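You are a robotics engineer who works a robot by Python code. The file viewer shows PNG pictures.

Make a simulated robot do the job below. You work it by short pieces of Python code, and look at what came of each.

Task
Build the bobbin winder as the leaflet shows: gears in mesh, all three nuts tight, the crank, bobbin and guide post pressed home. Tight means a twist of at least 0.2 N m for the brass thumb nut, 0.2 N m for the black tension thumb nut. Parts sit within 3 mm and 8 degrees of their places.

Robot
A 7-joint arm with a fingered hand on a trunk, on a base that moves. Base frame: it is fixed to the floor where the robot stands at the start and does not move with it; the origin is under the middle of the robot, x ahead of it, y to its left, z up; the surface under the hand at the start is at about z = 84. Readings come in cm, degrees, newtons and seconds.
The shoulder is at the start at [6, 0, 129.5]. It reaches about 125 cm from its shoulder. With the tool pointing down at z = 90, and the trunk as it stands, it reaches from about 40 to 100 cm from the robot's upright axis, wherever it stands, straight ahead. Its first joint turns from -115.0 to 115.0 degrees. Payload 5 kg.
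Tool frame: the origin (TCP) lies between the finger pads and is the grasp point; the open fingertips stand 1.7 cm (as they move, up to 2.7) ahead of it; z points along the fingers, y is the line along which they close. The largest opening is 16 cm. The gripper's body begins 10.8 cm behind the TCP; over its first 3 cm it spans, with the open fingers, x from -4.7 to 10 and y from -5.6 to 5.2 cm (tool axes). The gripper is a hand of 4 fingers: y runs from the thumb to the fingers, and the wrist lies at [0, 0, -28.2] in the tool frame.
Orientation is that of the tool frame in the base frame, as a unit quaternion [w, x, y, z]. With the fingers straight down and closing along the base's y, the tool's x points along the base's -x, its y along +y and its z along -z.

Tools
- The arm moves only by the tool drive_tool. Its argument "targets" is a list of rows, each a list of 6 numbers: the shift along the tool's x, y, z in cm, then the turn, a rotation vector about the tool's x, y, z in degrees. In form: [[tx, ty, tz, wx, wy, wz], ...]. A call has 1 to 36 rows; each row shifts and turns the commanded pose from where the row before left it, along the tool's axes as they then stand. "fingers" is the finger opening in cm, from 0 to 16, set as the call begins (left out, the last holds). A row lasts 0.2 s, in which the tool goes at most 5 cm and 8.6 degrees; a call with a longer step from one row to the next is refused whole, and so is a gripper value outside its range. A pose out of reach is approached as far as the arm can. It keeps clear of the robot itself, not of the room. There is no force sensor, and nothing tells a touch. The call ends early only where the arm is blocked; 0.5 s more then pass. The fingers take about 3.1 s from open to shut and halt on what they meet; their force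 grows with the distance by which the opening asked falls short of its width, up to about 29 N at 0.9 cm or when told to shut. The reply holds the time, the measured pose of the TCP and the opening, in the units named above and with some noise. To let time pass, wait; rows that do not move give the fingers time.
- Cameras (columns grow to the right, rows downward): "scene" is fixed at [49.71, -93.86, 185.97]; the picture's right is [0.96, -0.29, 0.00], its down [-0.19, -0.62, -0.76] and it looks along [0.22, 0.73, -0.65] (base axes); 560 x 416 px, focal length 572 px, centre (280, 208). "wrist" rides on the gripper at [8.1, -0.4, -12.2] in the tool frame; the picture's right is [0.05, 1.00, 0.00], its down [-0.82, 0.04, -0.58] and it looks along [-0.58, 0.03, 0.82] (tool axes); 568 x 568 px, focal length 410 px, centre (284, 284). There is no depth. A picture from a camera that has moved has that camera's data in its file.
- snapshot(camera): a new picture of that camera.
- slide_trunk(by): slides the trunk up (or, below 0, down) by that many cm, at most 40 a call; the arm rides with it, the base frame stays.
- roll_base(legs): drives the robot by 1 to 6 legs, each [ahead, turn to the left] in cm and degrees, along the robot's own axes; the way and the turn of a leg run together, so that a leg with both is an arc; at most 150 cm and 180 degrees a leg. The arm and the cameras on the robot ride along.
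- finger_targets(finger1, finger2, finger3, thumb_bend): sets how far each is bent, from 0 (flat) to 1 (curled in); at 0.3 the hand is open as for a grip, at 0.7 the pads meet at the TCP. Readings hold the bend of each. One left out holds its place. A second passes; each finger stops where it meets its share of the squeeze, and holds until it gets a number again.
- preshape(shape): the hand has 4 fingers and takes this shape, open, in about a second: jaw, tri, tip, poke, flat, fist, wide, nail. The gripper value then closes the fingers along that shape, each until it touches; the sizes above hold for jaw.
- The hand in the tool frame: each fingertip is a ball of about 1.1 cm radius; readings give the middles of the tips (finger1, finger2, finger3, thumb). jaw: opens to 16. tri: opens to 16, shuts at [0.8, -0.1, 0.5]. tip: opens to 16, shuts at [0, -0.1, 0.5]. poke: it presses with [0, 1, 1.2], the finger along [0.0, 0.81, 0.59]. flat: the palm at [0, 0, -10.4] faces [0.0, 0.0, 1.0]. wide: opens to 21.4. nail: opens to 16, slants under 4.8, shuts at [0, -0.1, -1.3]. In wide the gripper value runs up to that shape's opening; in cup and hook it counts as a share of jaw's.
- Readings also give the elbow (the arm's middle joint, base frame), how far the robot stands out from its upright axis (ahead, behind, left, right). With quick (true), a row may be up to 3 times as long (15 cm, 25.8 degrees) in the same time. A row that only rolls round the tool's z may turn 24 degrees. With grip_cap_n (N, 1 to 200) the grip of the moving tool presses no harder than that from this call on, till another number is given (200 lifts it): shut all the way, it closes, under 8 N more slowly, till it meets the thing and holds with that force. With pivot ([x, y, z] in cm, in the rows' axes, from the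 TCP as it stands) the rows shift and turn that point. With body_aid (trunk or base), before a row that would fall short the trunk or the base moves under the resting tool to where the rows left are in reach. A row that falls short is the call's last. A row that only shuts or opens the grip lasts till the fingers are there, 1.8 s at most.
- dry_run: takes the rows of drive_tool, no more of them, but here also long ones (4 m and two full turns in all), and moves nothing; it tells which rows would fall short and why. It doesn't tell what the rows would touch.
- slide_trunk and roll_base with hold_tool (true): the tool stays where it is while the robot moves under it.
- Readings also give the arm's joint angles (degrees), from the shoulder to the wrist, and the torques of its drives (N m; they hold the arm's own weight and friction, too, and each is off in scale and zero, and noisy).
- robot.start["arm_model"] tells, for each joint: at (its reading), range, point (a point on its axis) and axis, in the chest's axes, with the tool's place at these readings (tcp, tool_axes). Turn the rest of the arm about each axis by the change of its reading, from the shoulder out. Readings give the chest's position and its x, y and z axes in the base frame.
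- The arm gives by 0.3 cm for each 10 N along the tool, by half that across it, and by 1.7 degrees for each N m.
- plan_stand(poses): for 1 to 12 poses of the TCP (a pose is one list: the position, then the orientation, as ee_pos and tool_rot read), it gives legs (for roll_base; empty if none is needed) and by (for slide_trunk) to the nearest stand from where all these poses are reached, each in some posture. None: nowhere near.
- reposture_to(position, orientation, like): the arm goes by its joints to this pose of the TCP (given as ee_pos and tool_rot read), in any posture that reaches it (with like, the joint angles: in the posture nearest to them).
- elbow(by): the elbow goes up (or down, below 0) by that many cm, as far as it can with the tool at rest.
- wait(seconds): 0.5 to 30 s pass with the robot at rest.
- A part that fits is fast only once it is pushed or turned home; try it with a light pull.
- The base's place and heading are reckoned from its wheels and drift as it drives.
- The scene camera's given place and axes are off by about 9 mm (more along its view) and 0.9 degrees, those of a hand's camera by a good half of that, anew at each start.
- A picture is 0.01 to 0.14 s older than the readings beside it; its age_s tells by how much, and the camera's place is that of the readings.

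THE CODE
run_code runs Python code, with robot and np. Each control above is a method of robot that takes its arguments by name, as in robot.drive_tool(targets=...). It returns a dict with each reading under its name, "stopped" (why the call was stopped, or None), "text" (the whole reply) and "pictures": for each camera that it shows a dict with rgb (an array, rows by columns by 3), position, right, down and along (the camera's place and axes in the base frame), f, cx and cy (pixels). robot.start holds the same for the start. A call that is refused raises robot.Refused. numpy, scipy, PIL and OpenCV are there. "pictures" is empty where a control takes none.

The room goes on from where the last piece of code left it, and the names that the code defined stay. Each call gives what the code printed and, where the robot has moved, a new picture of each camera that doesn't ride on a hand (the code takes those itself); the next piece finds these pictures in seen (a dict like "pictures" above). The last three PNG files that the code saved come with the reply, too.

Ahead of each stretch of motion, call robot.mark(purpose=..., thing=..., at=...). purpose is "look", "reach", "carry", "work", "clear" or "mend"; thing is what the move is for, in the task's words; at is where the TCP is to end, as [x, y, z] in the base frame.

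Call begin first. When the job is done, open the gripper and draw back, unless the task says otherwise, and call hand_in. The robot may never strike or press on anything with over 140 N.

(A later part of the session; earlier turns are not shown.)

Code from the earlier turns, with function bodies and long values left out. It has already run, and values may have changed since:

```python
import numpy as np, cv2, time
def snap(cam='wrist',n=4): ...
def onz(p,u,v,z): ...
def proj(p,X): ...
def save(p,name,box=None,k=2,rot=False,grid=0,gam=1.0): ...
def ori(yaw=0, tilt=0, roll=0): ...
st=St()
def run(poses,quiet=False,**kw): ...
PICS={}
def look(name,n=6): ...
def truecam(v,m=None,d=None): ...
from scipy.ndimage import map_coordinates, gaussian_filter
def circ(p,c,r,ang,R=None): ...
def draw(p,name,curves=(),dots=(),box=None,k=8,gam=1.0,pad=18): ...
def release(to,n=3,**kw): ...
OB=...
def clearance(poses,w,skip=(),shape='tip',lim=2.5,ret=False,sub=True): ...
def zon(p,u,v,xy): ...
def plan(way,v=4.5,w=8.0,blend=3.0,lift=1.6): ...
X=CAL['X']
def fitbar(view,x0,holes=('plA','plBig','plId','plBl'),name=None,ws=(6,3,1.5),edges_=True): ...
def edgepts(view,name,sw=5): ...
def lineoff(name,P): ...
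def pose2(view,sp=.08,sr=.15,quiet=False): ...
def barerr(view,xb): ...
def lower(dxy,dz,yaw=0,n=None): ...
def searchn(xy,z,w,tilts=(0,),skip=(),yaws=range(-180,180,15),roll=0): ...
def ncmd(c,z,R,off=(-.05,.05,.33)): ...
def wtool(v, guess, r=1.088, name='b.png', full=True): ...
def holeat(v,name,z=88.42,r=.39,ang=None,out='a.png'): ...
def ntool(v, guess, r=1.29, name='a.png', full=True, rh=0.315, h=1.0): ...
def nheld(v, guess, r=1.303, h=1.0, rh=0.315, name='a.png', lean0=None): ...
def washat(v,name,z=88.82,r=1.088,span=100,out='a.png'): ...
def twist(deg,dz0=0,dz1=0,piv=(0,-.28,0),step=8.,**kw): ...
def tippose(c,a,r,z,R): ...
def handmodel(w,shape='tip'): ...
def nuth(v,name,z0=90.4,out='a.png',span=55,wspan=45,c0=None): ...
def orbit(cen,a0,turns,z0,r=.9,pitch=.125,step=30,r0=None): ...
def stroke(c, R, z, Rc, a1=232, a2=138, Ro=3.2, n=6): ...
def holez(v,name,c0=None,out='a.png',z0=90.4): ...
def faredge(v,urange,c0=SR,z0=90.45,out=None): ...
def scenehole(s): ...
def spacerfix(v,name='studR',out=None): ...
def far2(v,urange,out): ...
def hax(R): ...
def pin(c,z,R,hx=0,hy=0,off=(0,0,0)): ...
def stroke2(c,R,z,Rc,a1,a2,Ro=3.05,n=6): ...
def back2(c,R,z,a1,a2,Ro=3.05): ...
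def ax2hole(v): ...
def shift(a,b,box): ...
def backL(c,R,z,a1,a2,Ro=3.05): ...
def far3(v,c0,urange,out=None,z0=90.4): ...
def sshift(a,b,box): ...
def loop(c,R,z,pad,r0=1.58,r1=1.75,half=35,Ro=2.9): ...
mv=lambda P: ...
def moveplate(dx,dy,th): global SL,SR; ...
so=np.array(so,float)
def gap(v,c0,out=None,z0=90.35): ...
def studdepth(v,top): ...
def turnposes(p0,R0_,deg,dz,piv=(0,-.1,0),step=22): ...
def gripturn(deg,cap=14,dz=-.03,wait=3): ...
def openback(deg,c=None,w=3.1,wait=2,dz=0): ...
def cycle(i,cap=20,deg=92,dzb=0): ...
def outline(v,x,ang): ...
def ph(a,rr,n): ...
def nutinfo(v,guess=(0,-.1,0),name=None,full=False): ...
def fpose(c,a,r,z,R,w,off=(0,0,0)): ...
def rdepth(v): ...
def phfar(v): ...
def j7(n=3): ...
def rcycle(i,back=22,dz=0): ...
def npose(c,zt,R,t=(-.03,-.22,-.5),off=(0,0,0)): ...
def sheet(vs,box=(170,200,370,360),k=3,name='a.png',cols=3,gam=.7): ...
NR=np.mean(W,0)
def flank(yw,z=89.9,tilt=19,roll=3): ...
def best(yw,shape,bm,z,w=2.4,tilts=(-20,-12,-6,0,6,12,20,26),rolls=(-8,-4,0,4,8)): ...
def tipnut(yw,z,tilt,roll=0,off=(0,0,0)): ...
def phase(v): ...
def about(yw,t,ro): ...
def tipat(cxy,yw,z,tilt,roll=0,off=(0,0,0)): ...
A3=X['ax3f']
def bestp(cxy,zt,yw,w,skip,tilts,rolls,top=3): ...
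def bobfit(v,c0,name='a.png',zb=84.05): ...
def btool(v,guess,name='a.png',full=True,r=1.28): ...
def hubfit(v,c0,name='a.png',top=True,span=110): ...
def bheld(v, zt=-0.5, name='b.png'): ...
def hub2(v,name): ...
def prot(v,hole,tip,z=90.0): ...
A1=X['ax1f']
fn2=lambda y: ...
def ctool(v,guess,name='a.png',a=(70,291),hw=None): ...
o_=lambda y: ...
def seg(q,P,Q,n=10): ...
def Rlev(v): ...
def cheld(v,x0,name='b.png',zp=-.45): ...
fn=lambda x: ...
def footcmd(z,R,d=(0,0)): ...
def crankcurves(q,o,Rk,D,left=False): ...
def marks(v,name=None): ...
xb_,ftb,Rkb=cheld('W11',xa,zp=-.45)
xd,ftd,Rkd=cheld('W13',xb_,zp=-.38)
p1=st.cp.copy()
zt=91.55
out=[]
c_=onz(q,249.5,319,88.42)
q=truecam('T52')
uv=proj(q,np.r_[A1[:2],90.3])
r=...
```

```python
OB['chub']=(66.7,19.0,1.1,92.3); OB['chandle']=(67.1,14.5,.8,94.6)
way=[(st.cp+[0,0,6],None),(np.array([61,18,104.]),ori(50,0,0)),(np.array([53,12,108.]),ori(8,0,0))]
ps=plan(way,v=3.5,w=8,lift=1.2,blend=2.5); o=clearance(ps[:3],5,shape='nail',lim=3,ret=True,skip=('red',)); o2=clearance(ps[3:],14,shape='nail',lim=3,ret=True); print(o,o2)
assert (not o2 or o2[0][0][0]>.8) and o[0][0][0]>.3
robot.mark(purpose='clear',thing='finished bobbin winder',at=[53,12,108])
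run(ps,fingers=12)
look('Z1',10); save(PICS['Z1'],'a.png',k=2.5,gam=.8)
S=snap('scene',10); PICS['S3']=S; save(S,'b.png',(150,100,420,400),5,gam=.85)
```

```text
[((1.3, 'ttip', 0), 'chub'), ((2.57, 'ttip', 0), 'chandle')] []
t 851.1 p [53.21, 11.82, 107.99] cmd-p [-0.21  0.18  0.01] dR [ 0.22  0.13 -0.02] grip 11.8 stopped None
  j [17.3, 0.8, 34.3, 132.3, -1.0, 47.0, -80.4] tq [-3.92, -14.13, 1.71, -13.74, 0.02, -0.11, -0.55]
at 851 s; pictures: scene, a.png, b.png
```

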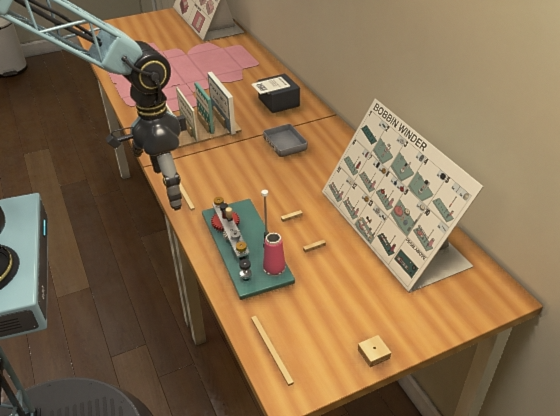

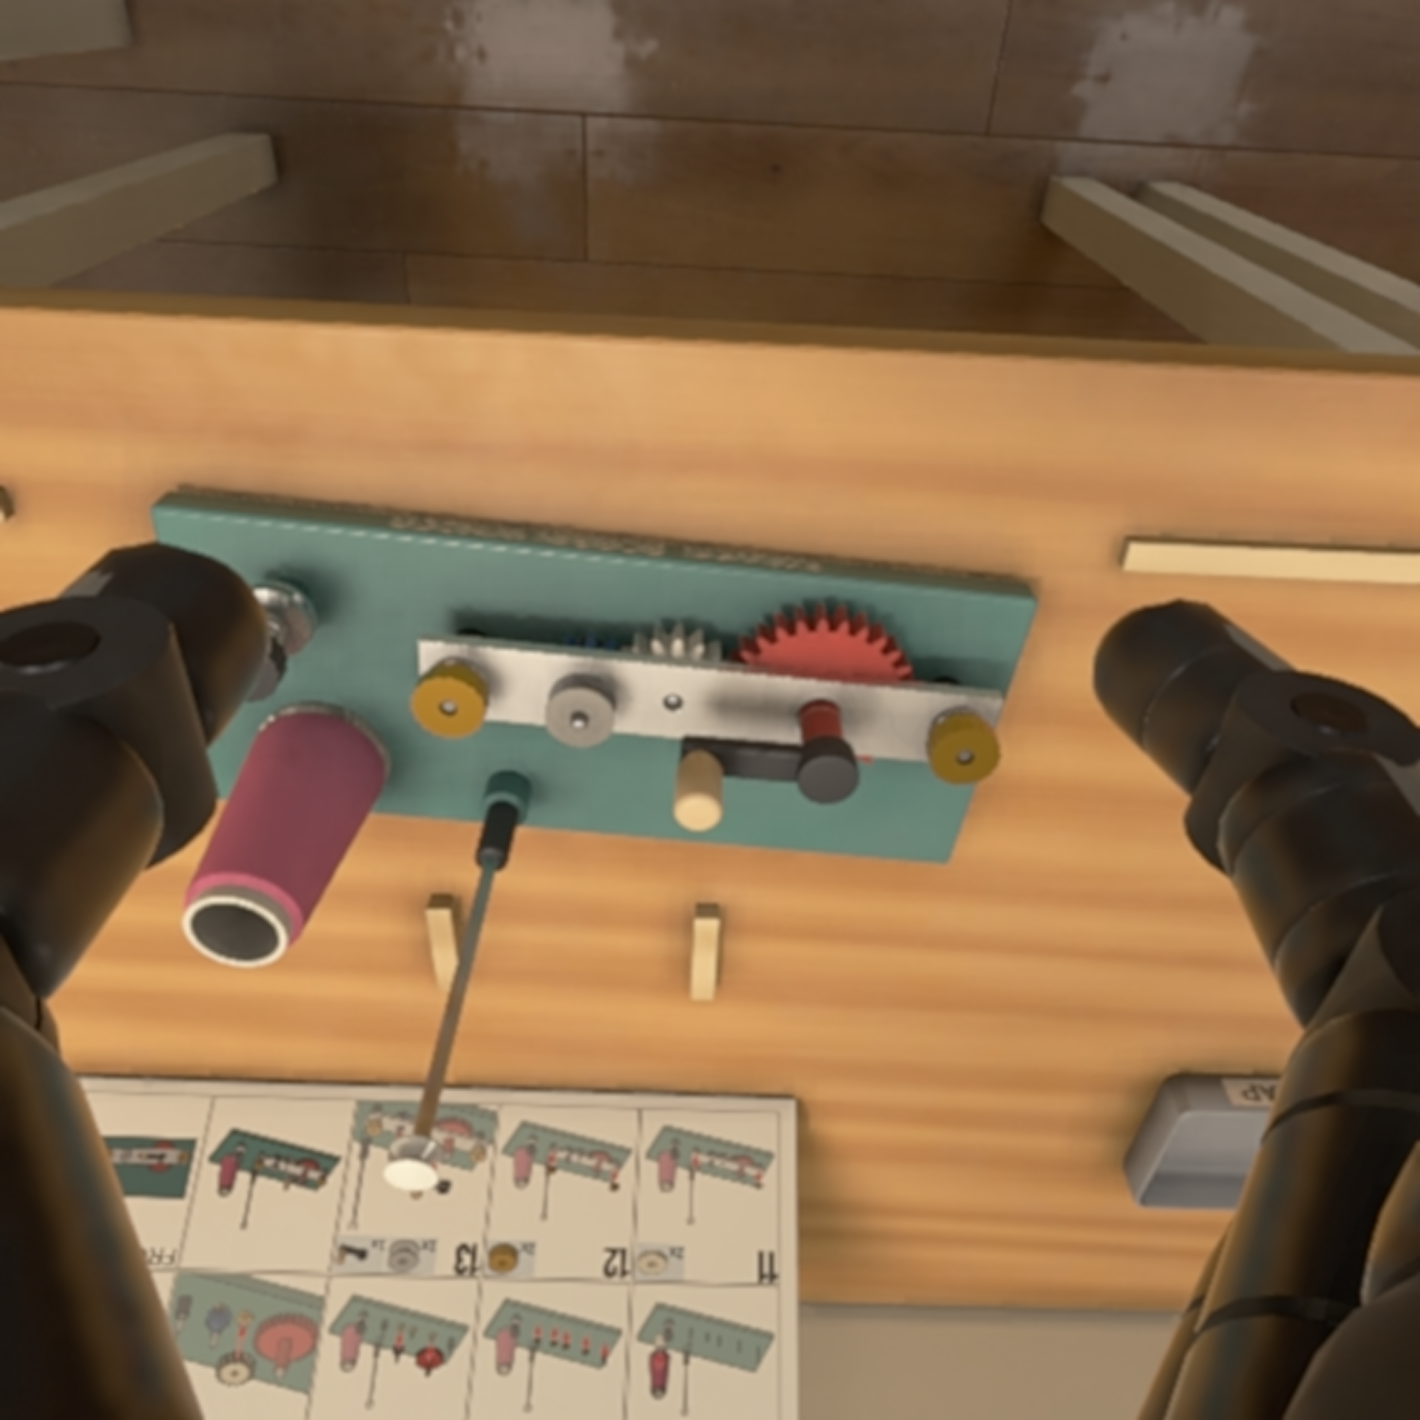

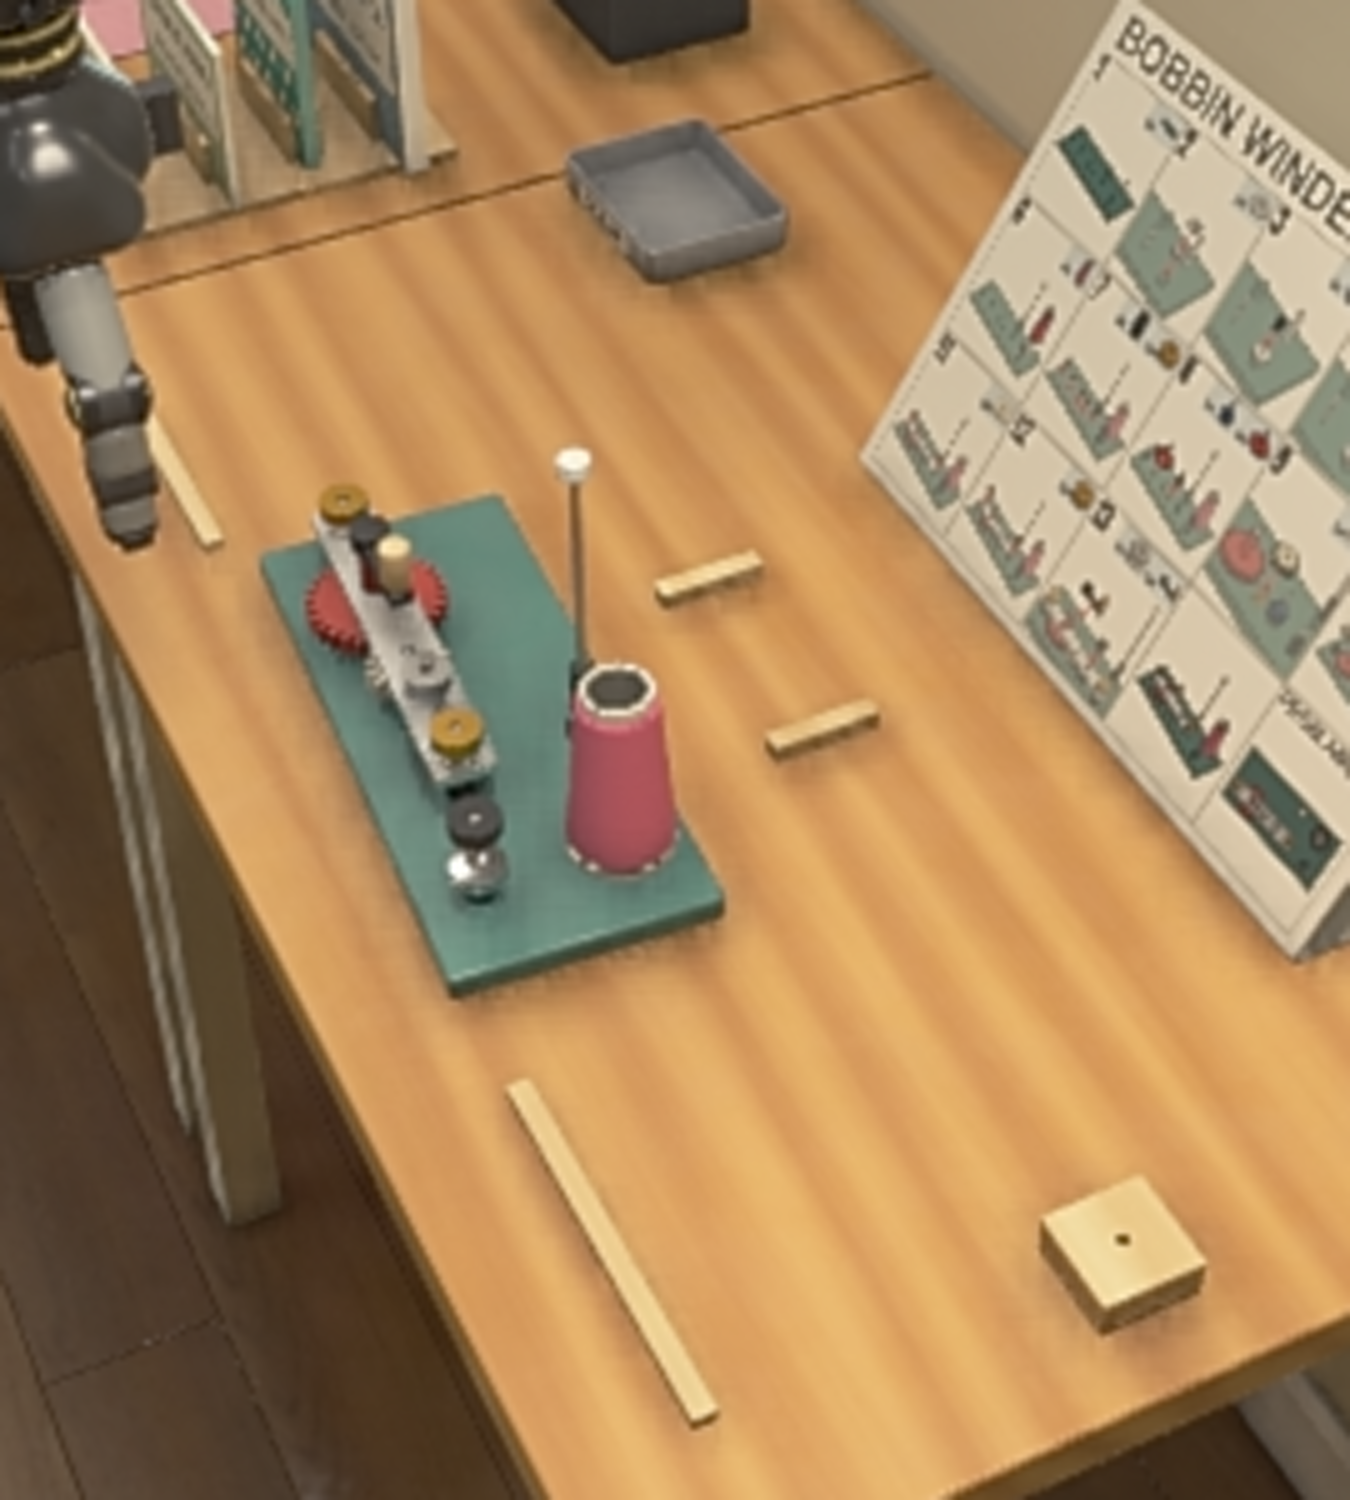

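```python
q=truecam('Z1'); A=np.arange(0,360,10)
cs=[(np.r_[A1[:2],92.25],1.08),(np.r_[A3[:2],90.0],1.28),(np.r_[X['studLf'][:2],90.15],1.3),(np.r_[NR[:2],90.15],1.3),(np.r_[so[:2],103.4],.8),(np.r_[so[:2],90.4],.68),(np.r_[OB['cone3'][:2],95.75],1.7),(np.r_[A1[:2],87.63],3.77),(np.r_[X['ax2f'][:2],87.63],2.27),(np.r_[A3[:2],87.63],1.52)]
draw(q,'a.png',[circ(q,c_,r_,A)[0] for c_,r_ in cs],[],box=(60,215,420,490),k=4,gam=.8)
S0=robot.start['pictures']['scene']['rgb'].astype(float); S1=PICS['S3']['rgb'].astype(float)
save(np.hstack([S0,S1]),'b.png',k=1.7,gam=.9)
a=np.abs(gaussian_filter(S0.mean(2),.8)-gaussian_filter(S1.mean(2),.8)); save(np.repeat(np.clip(a*5,0,255)[...,None],3,2),'c.png',k=2.5)
```

```text
at 851 s; pictures: a.png, b.png, c.png
```

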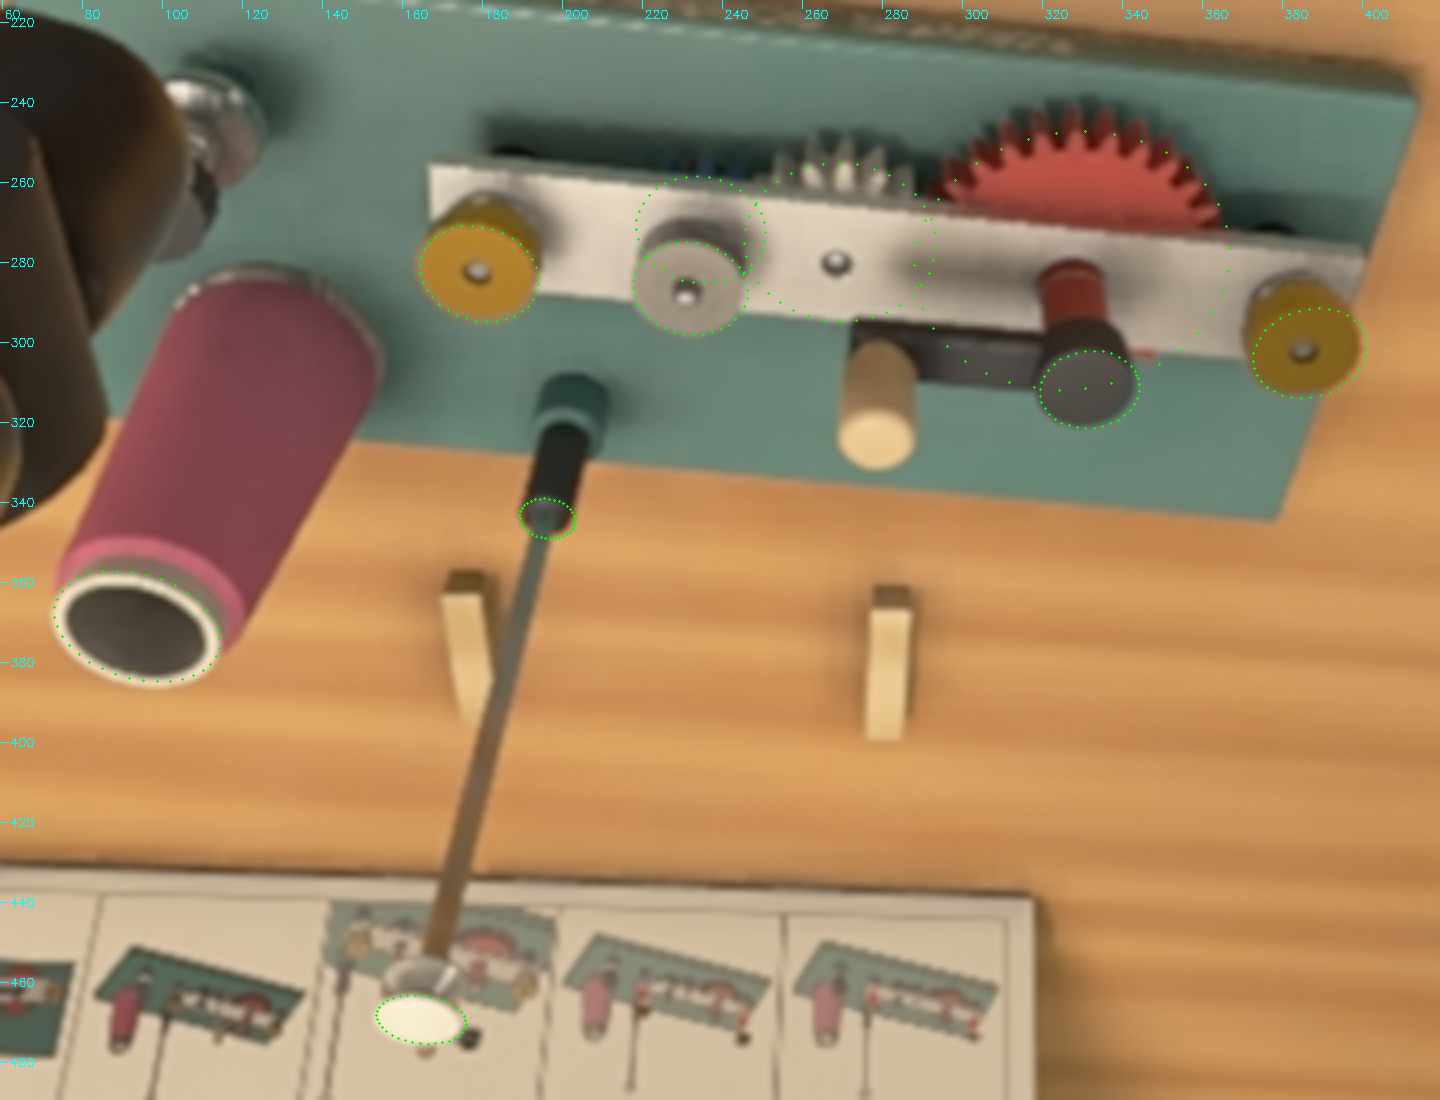

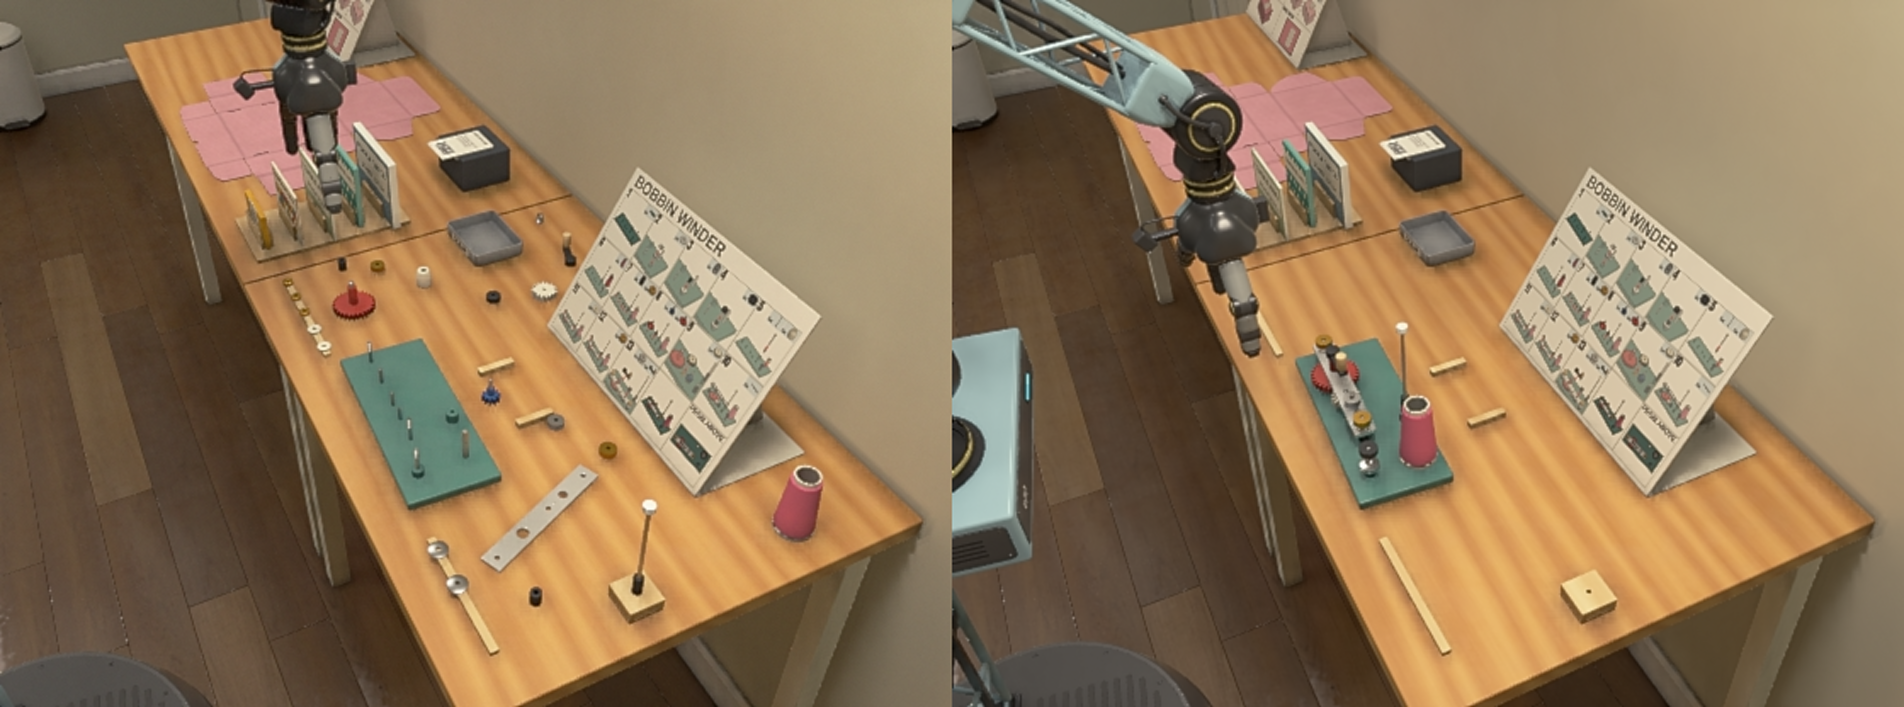

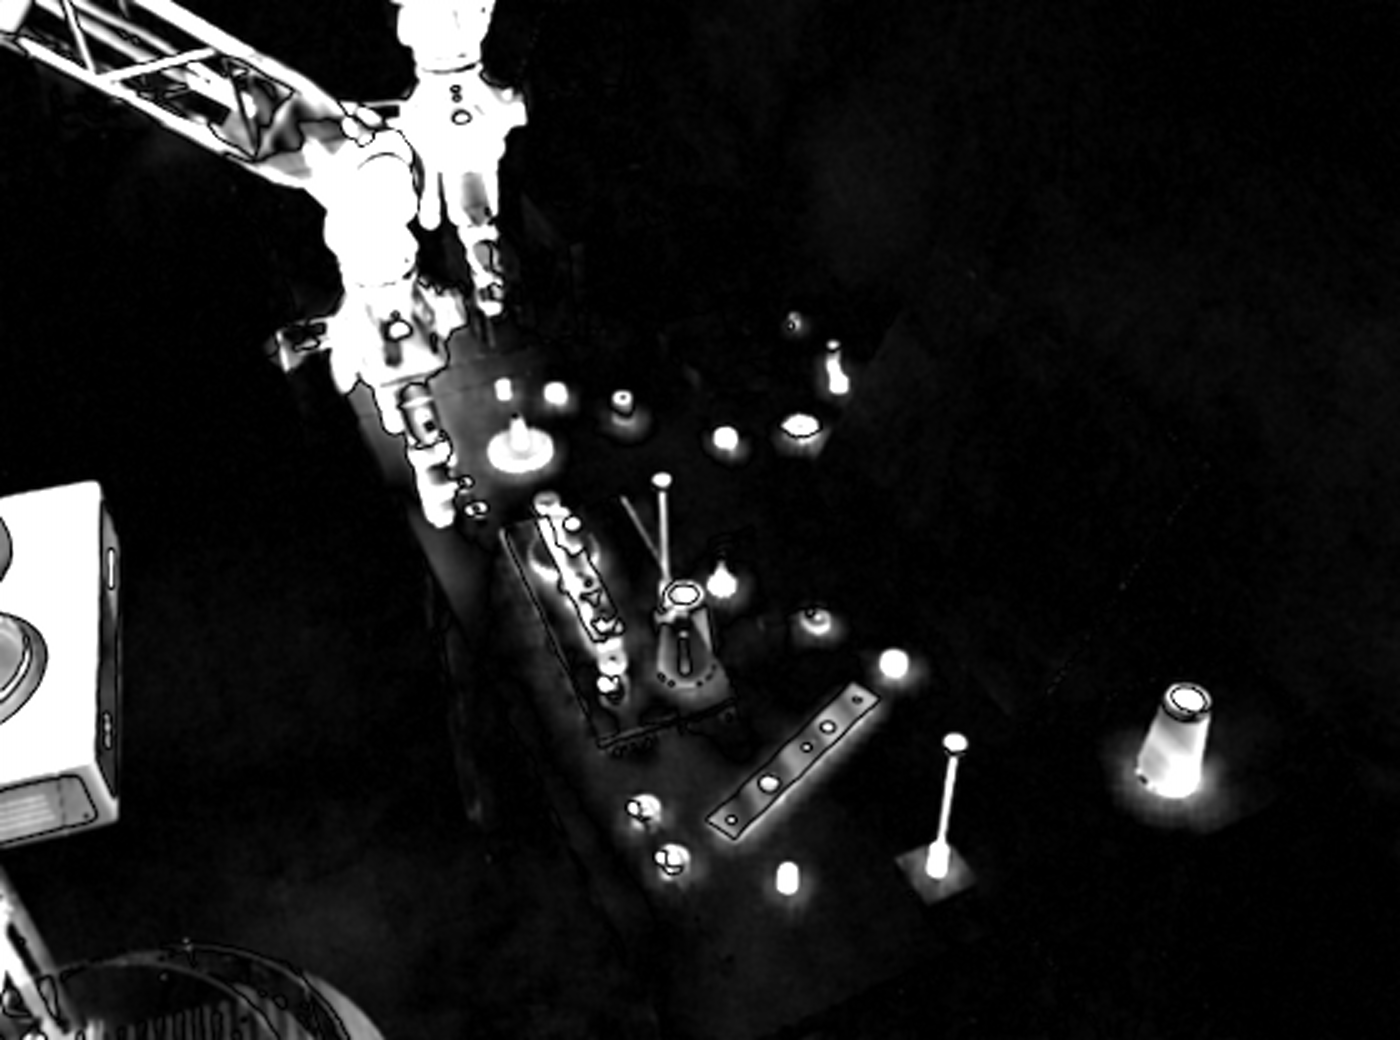

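Request:
hand_in()

```text
Handed in.
```

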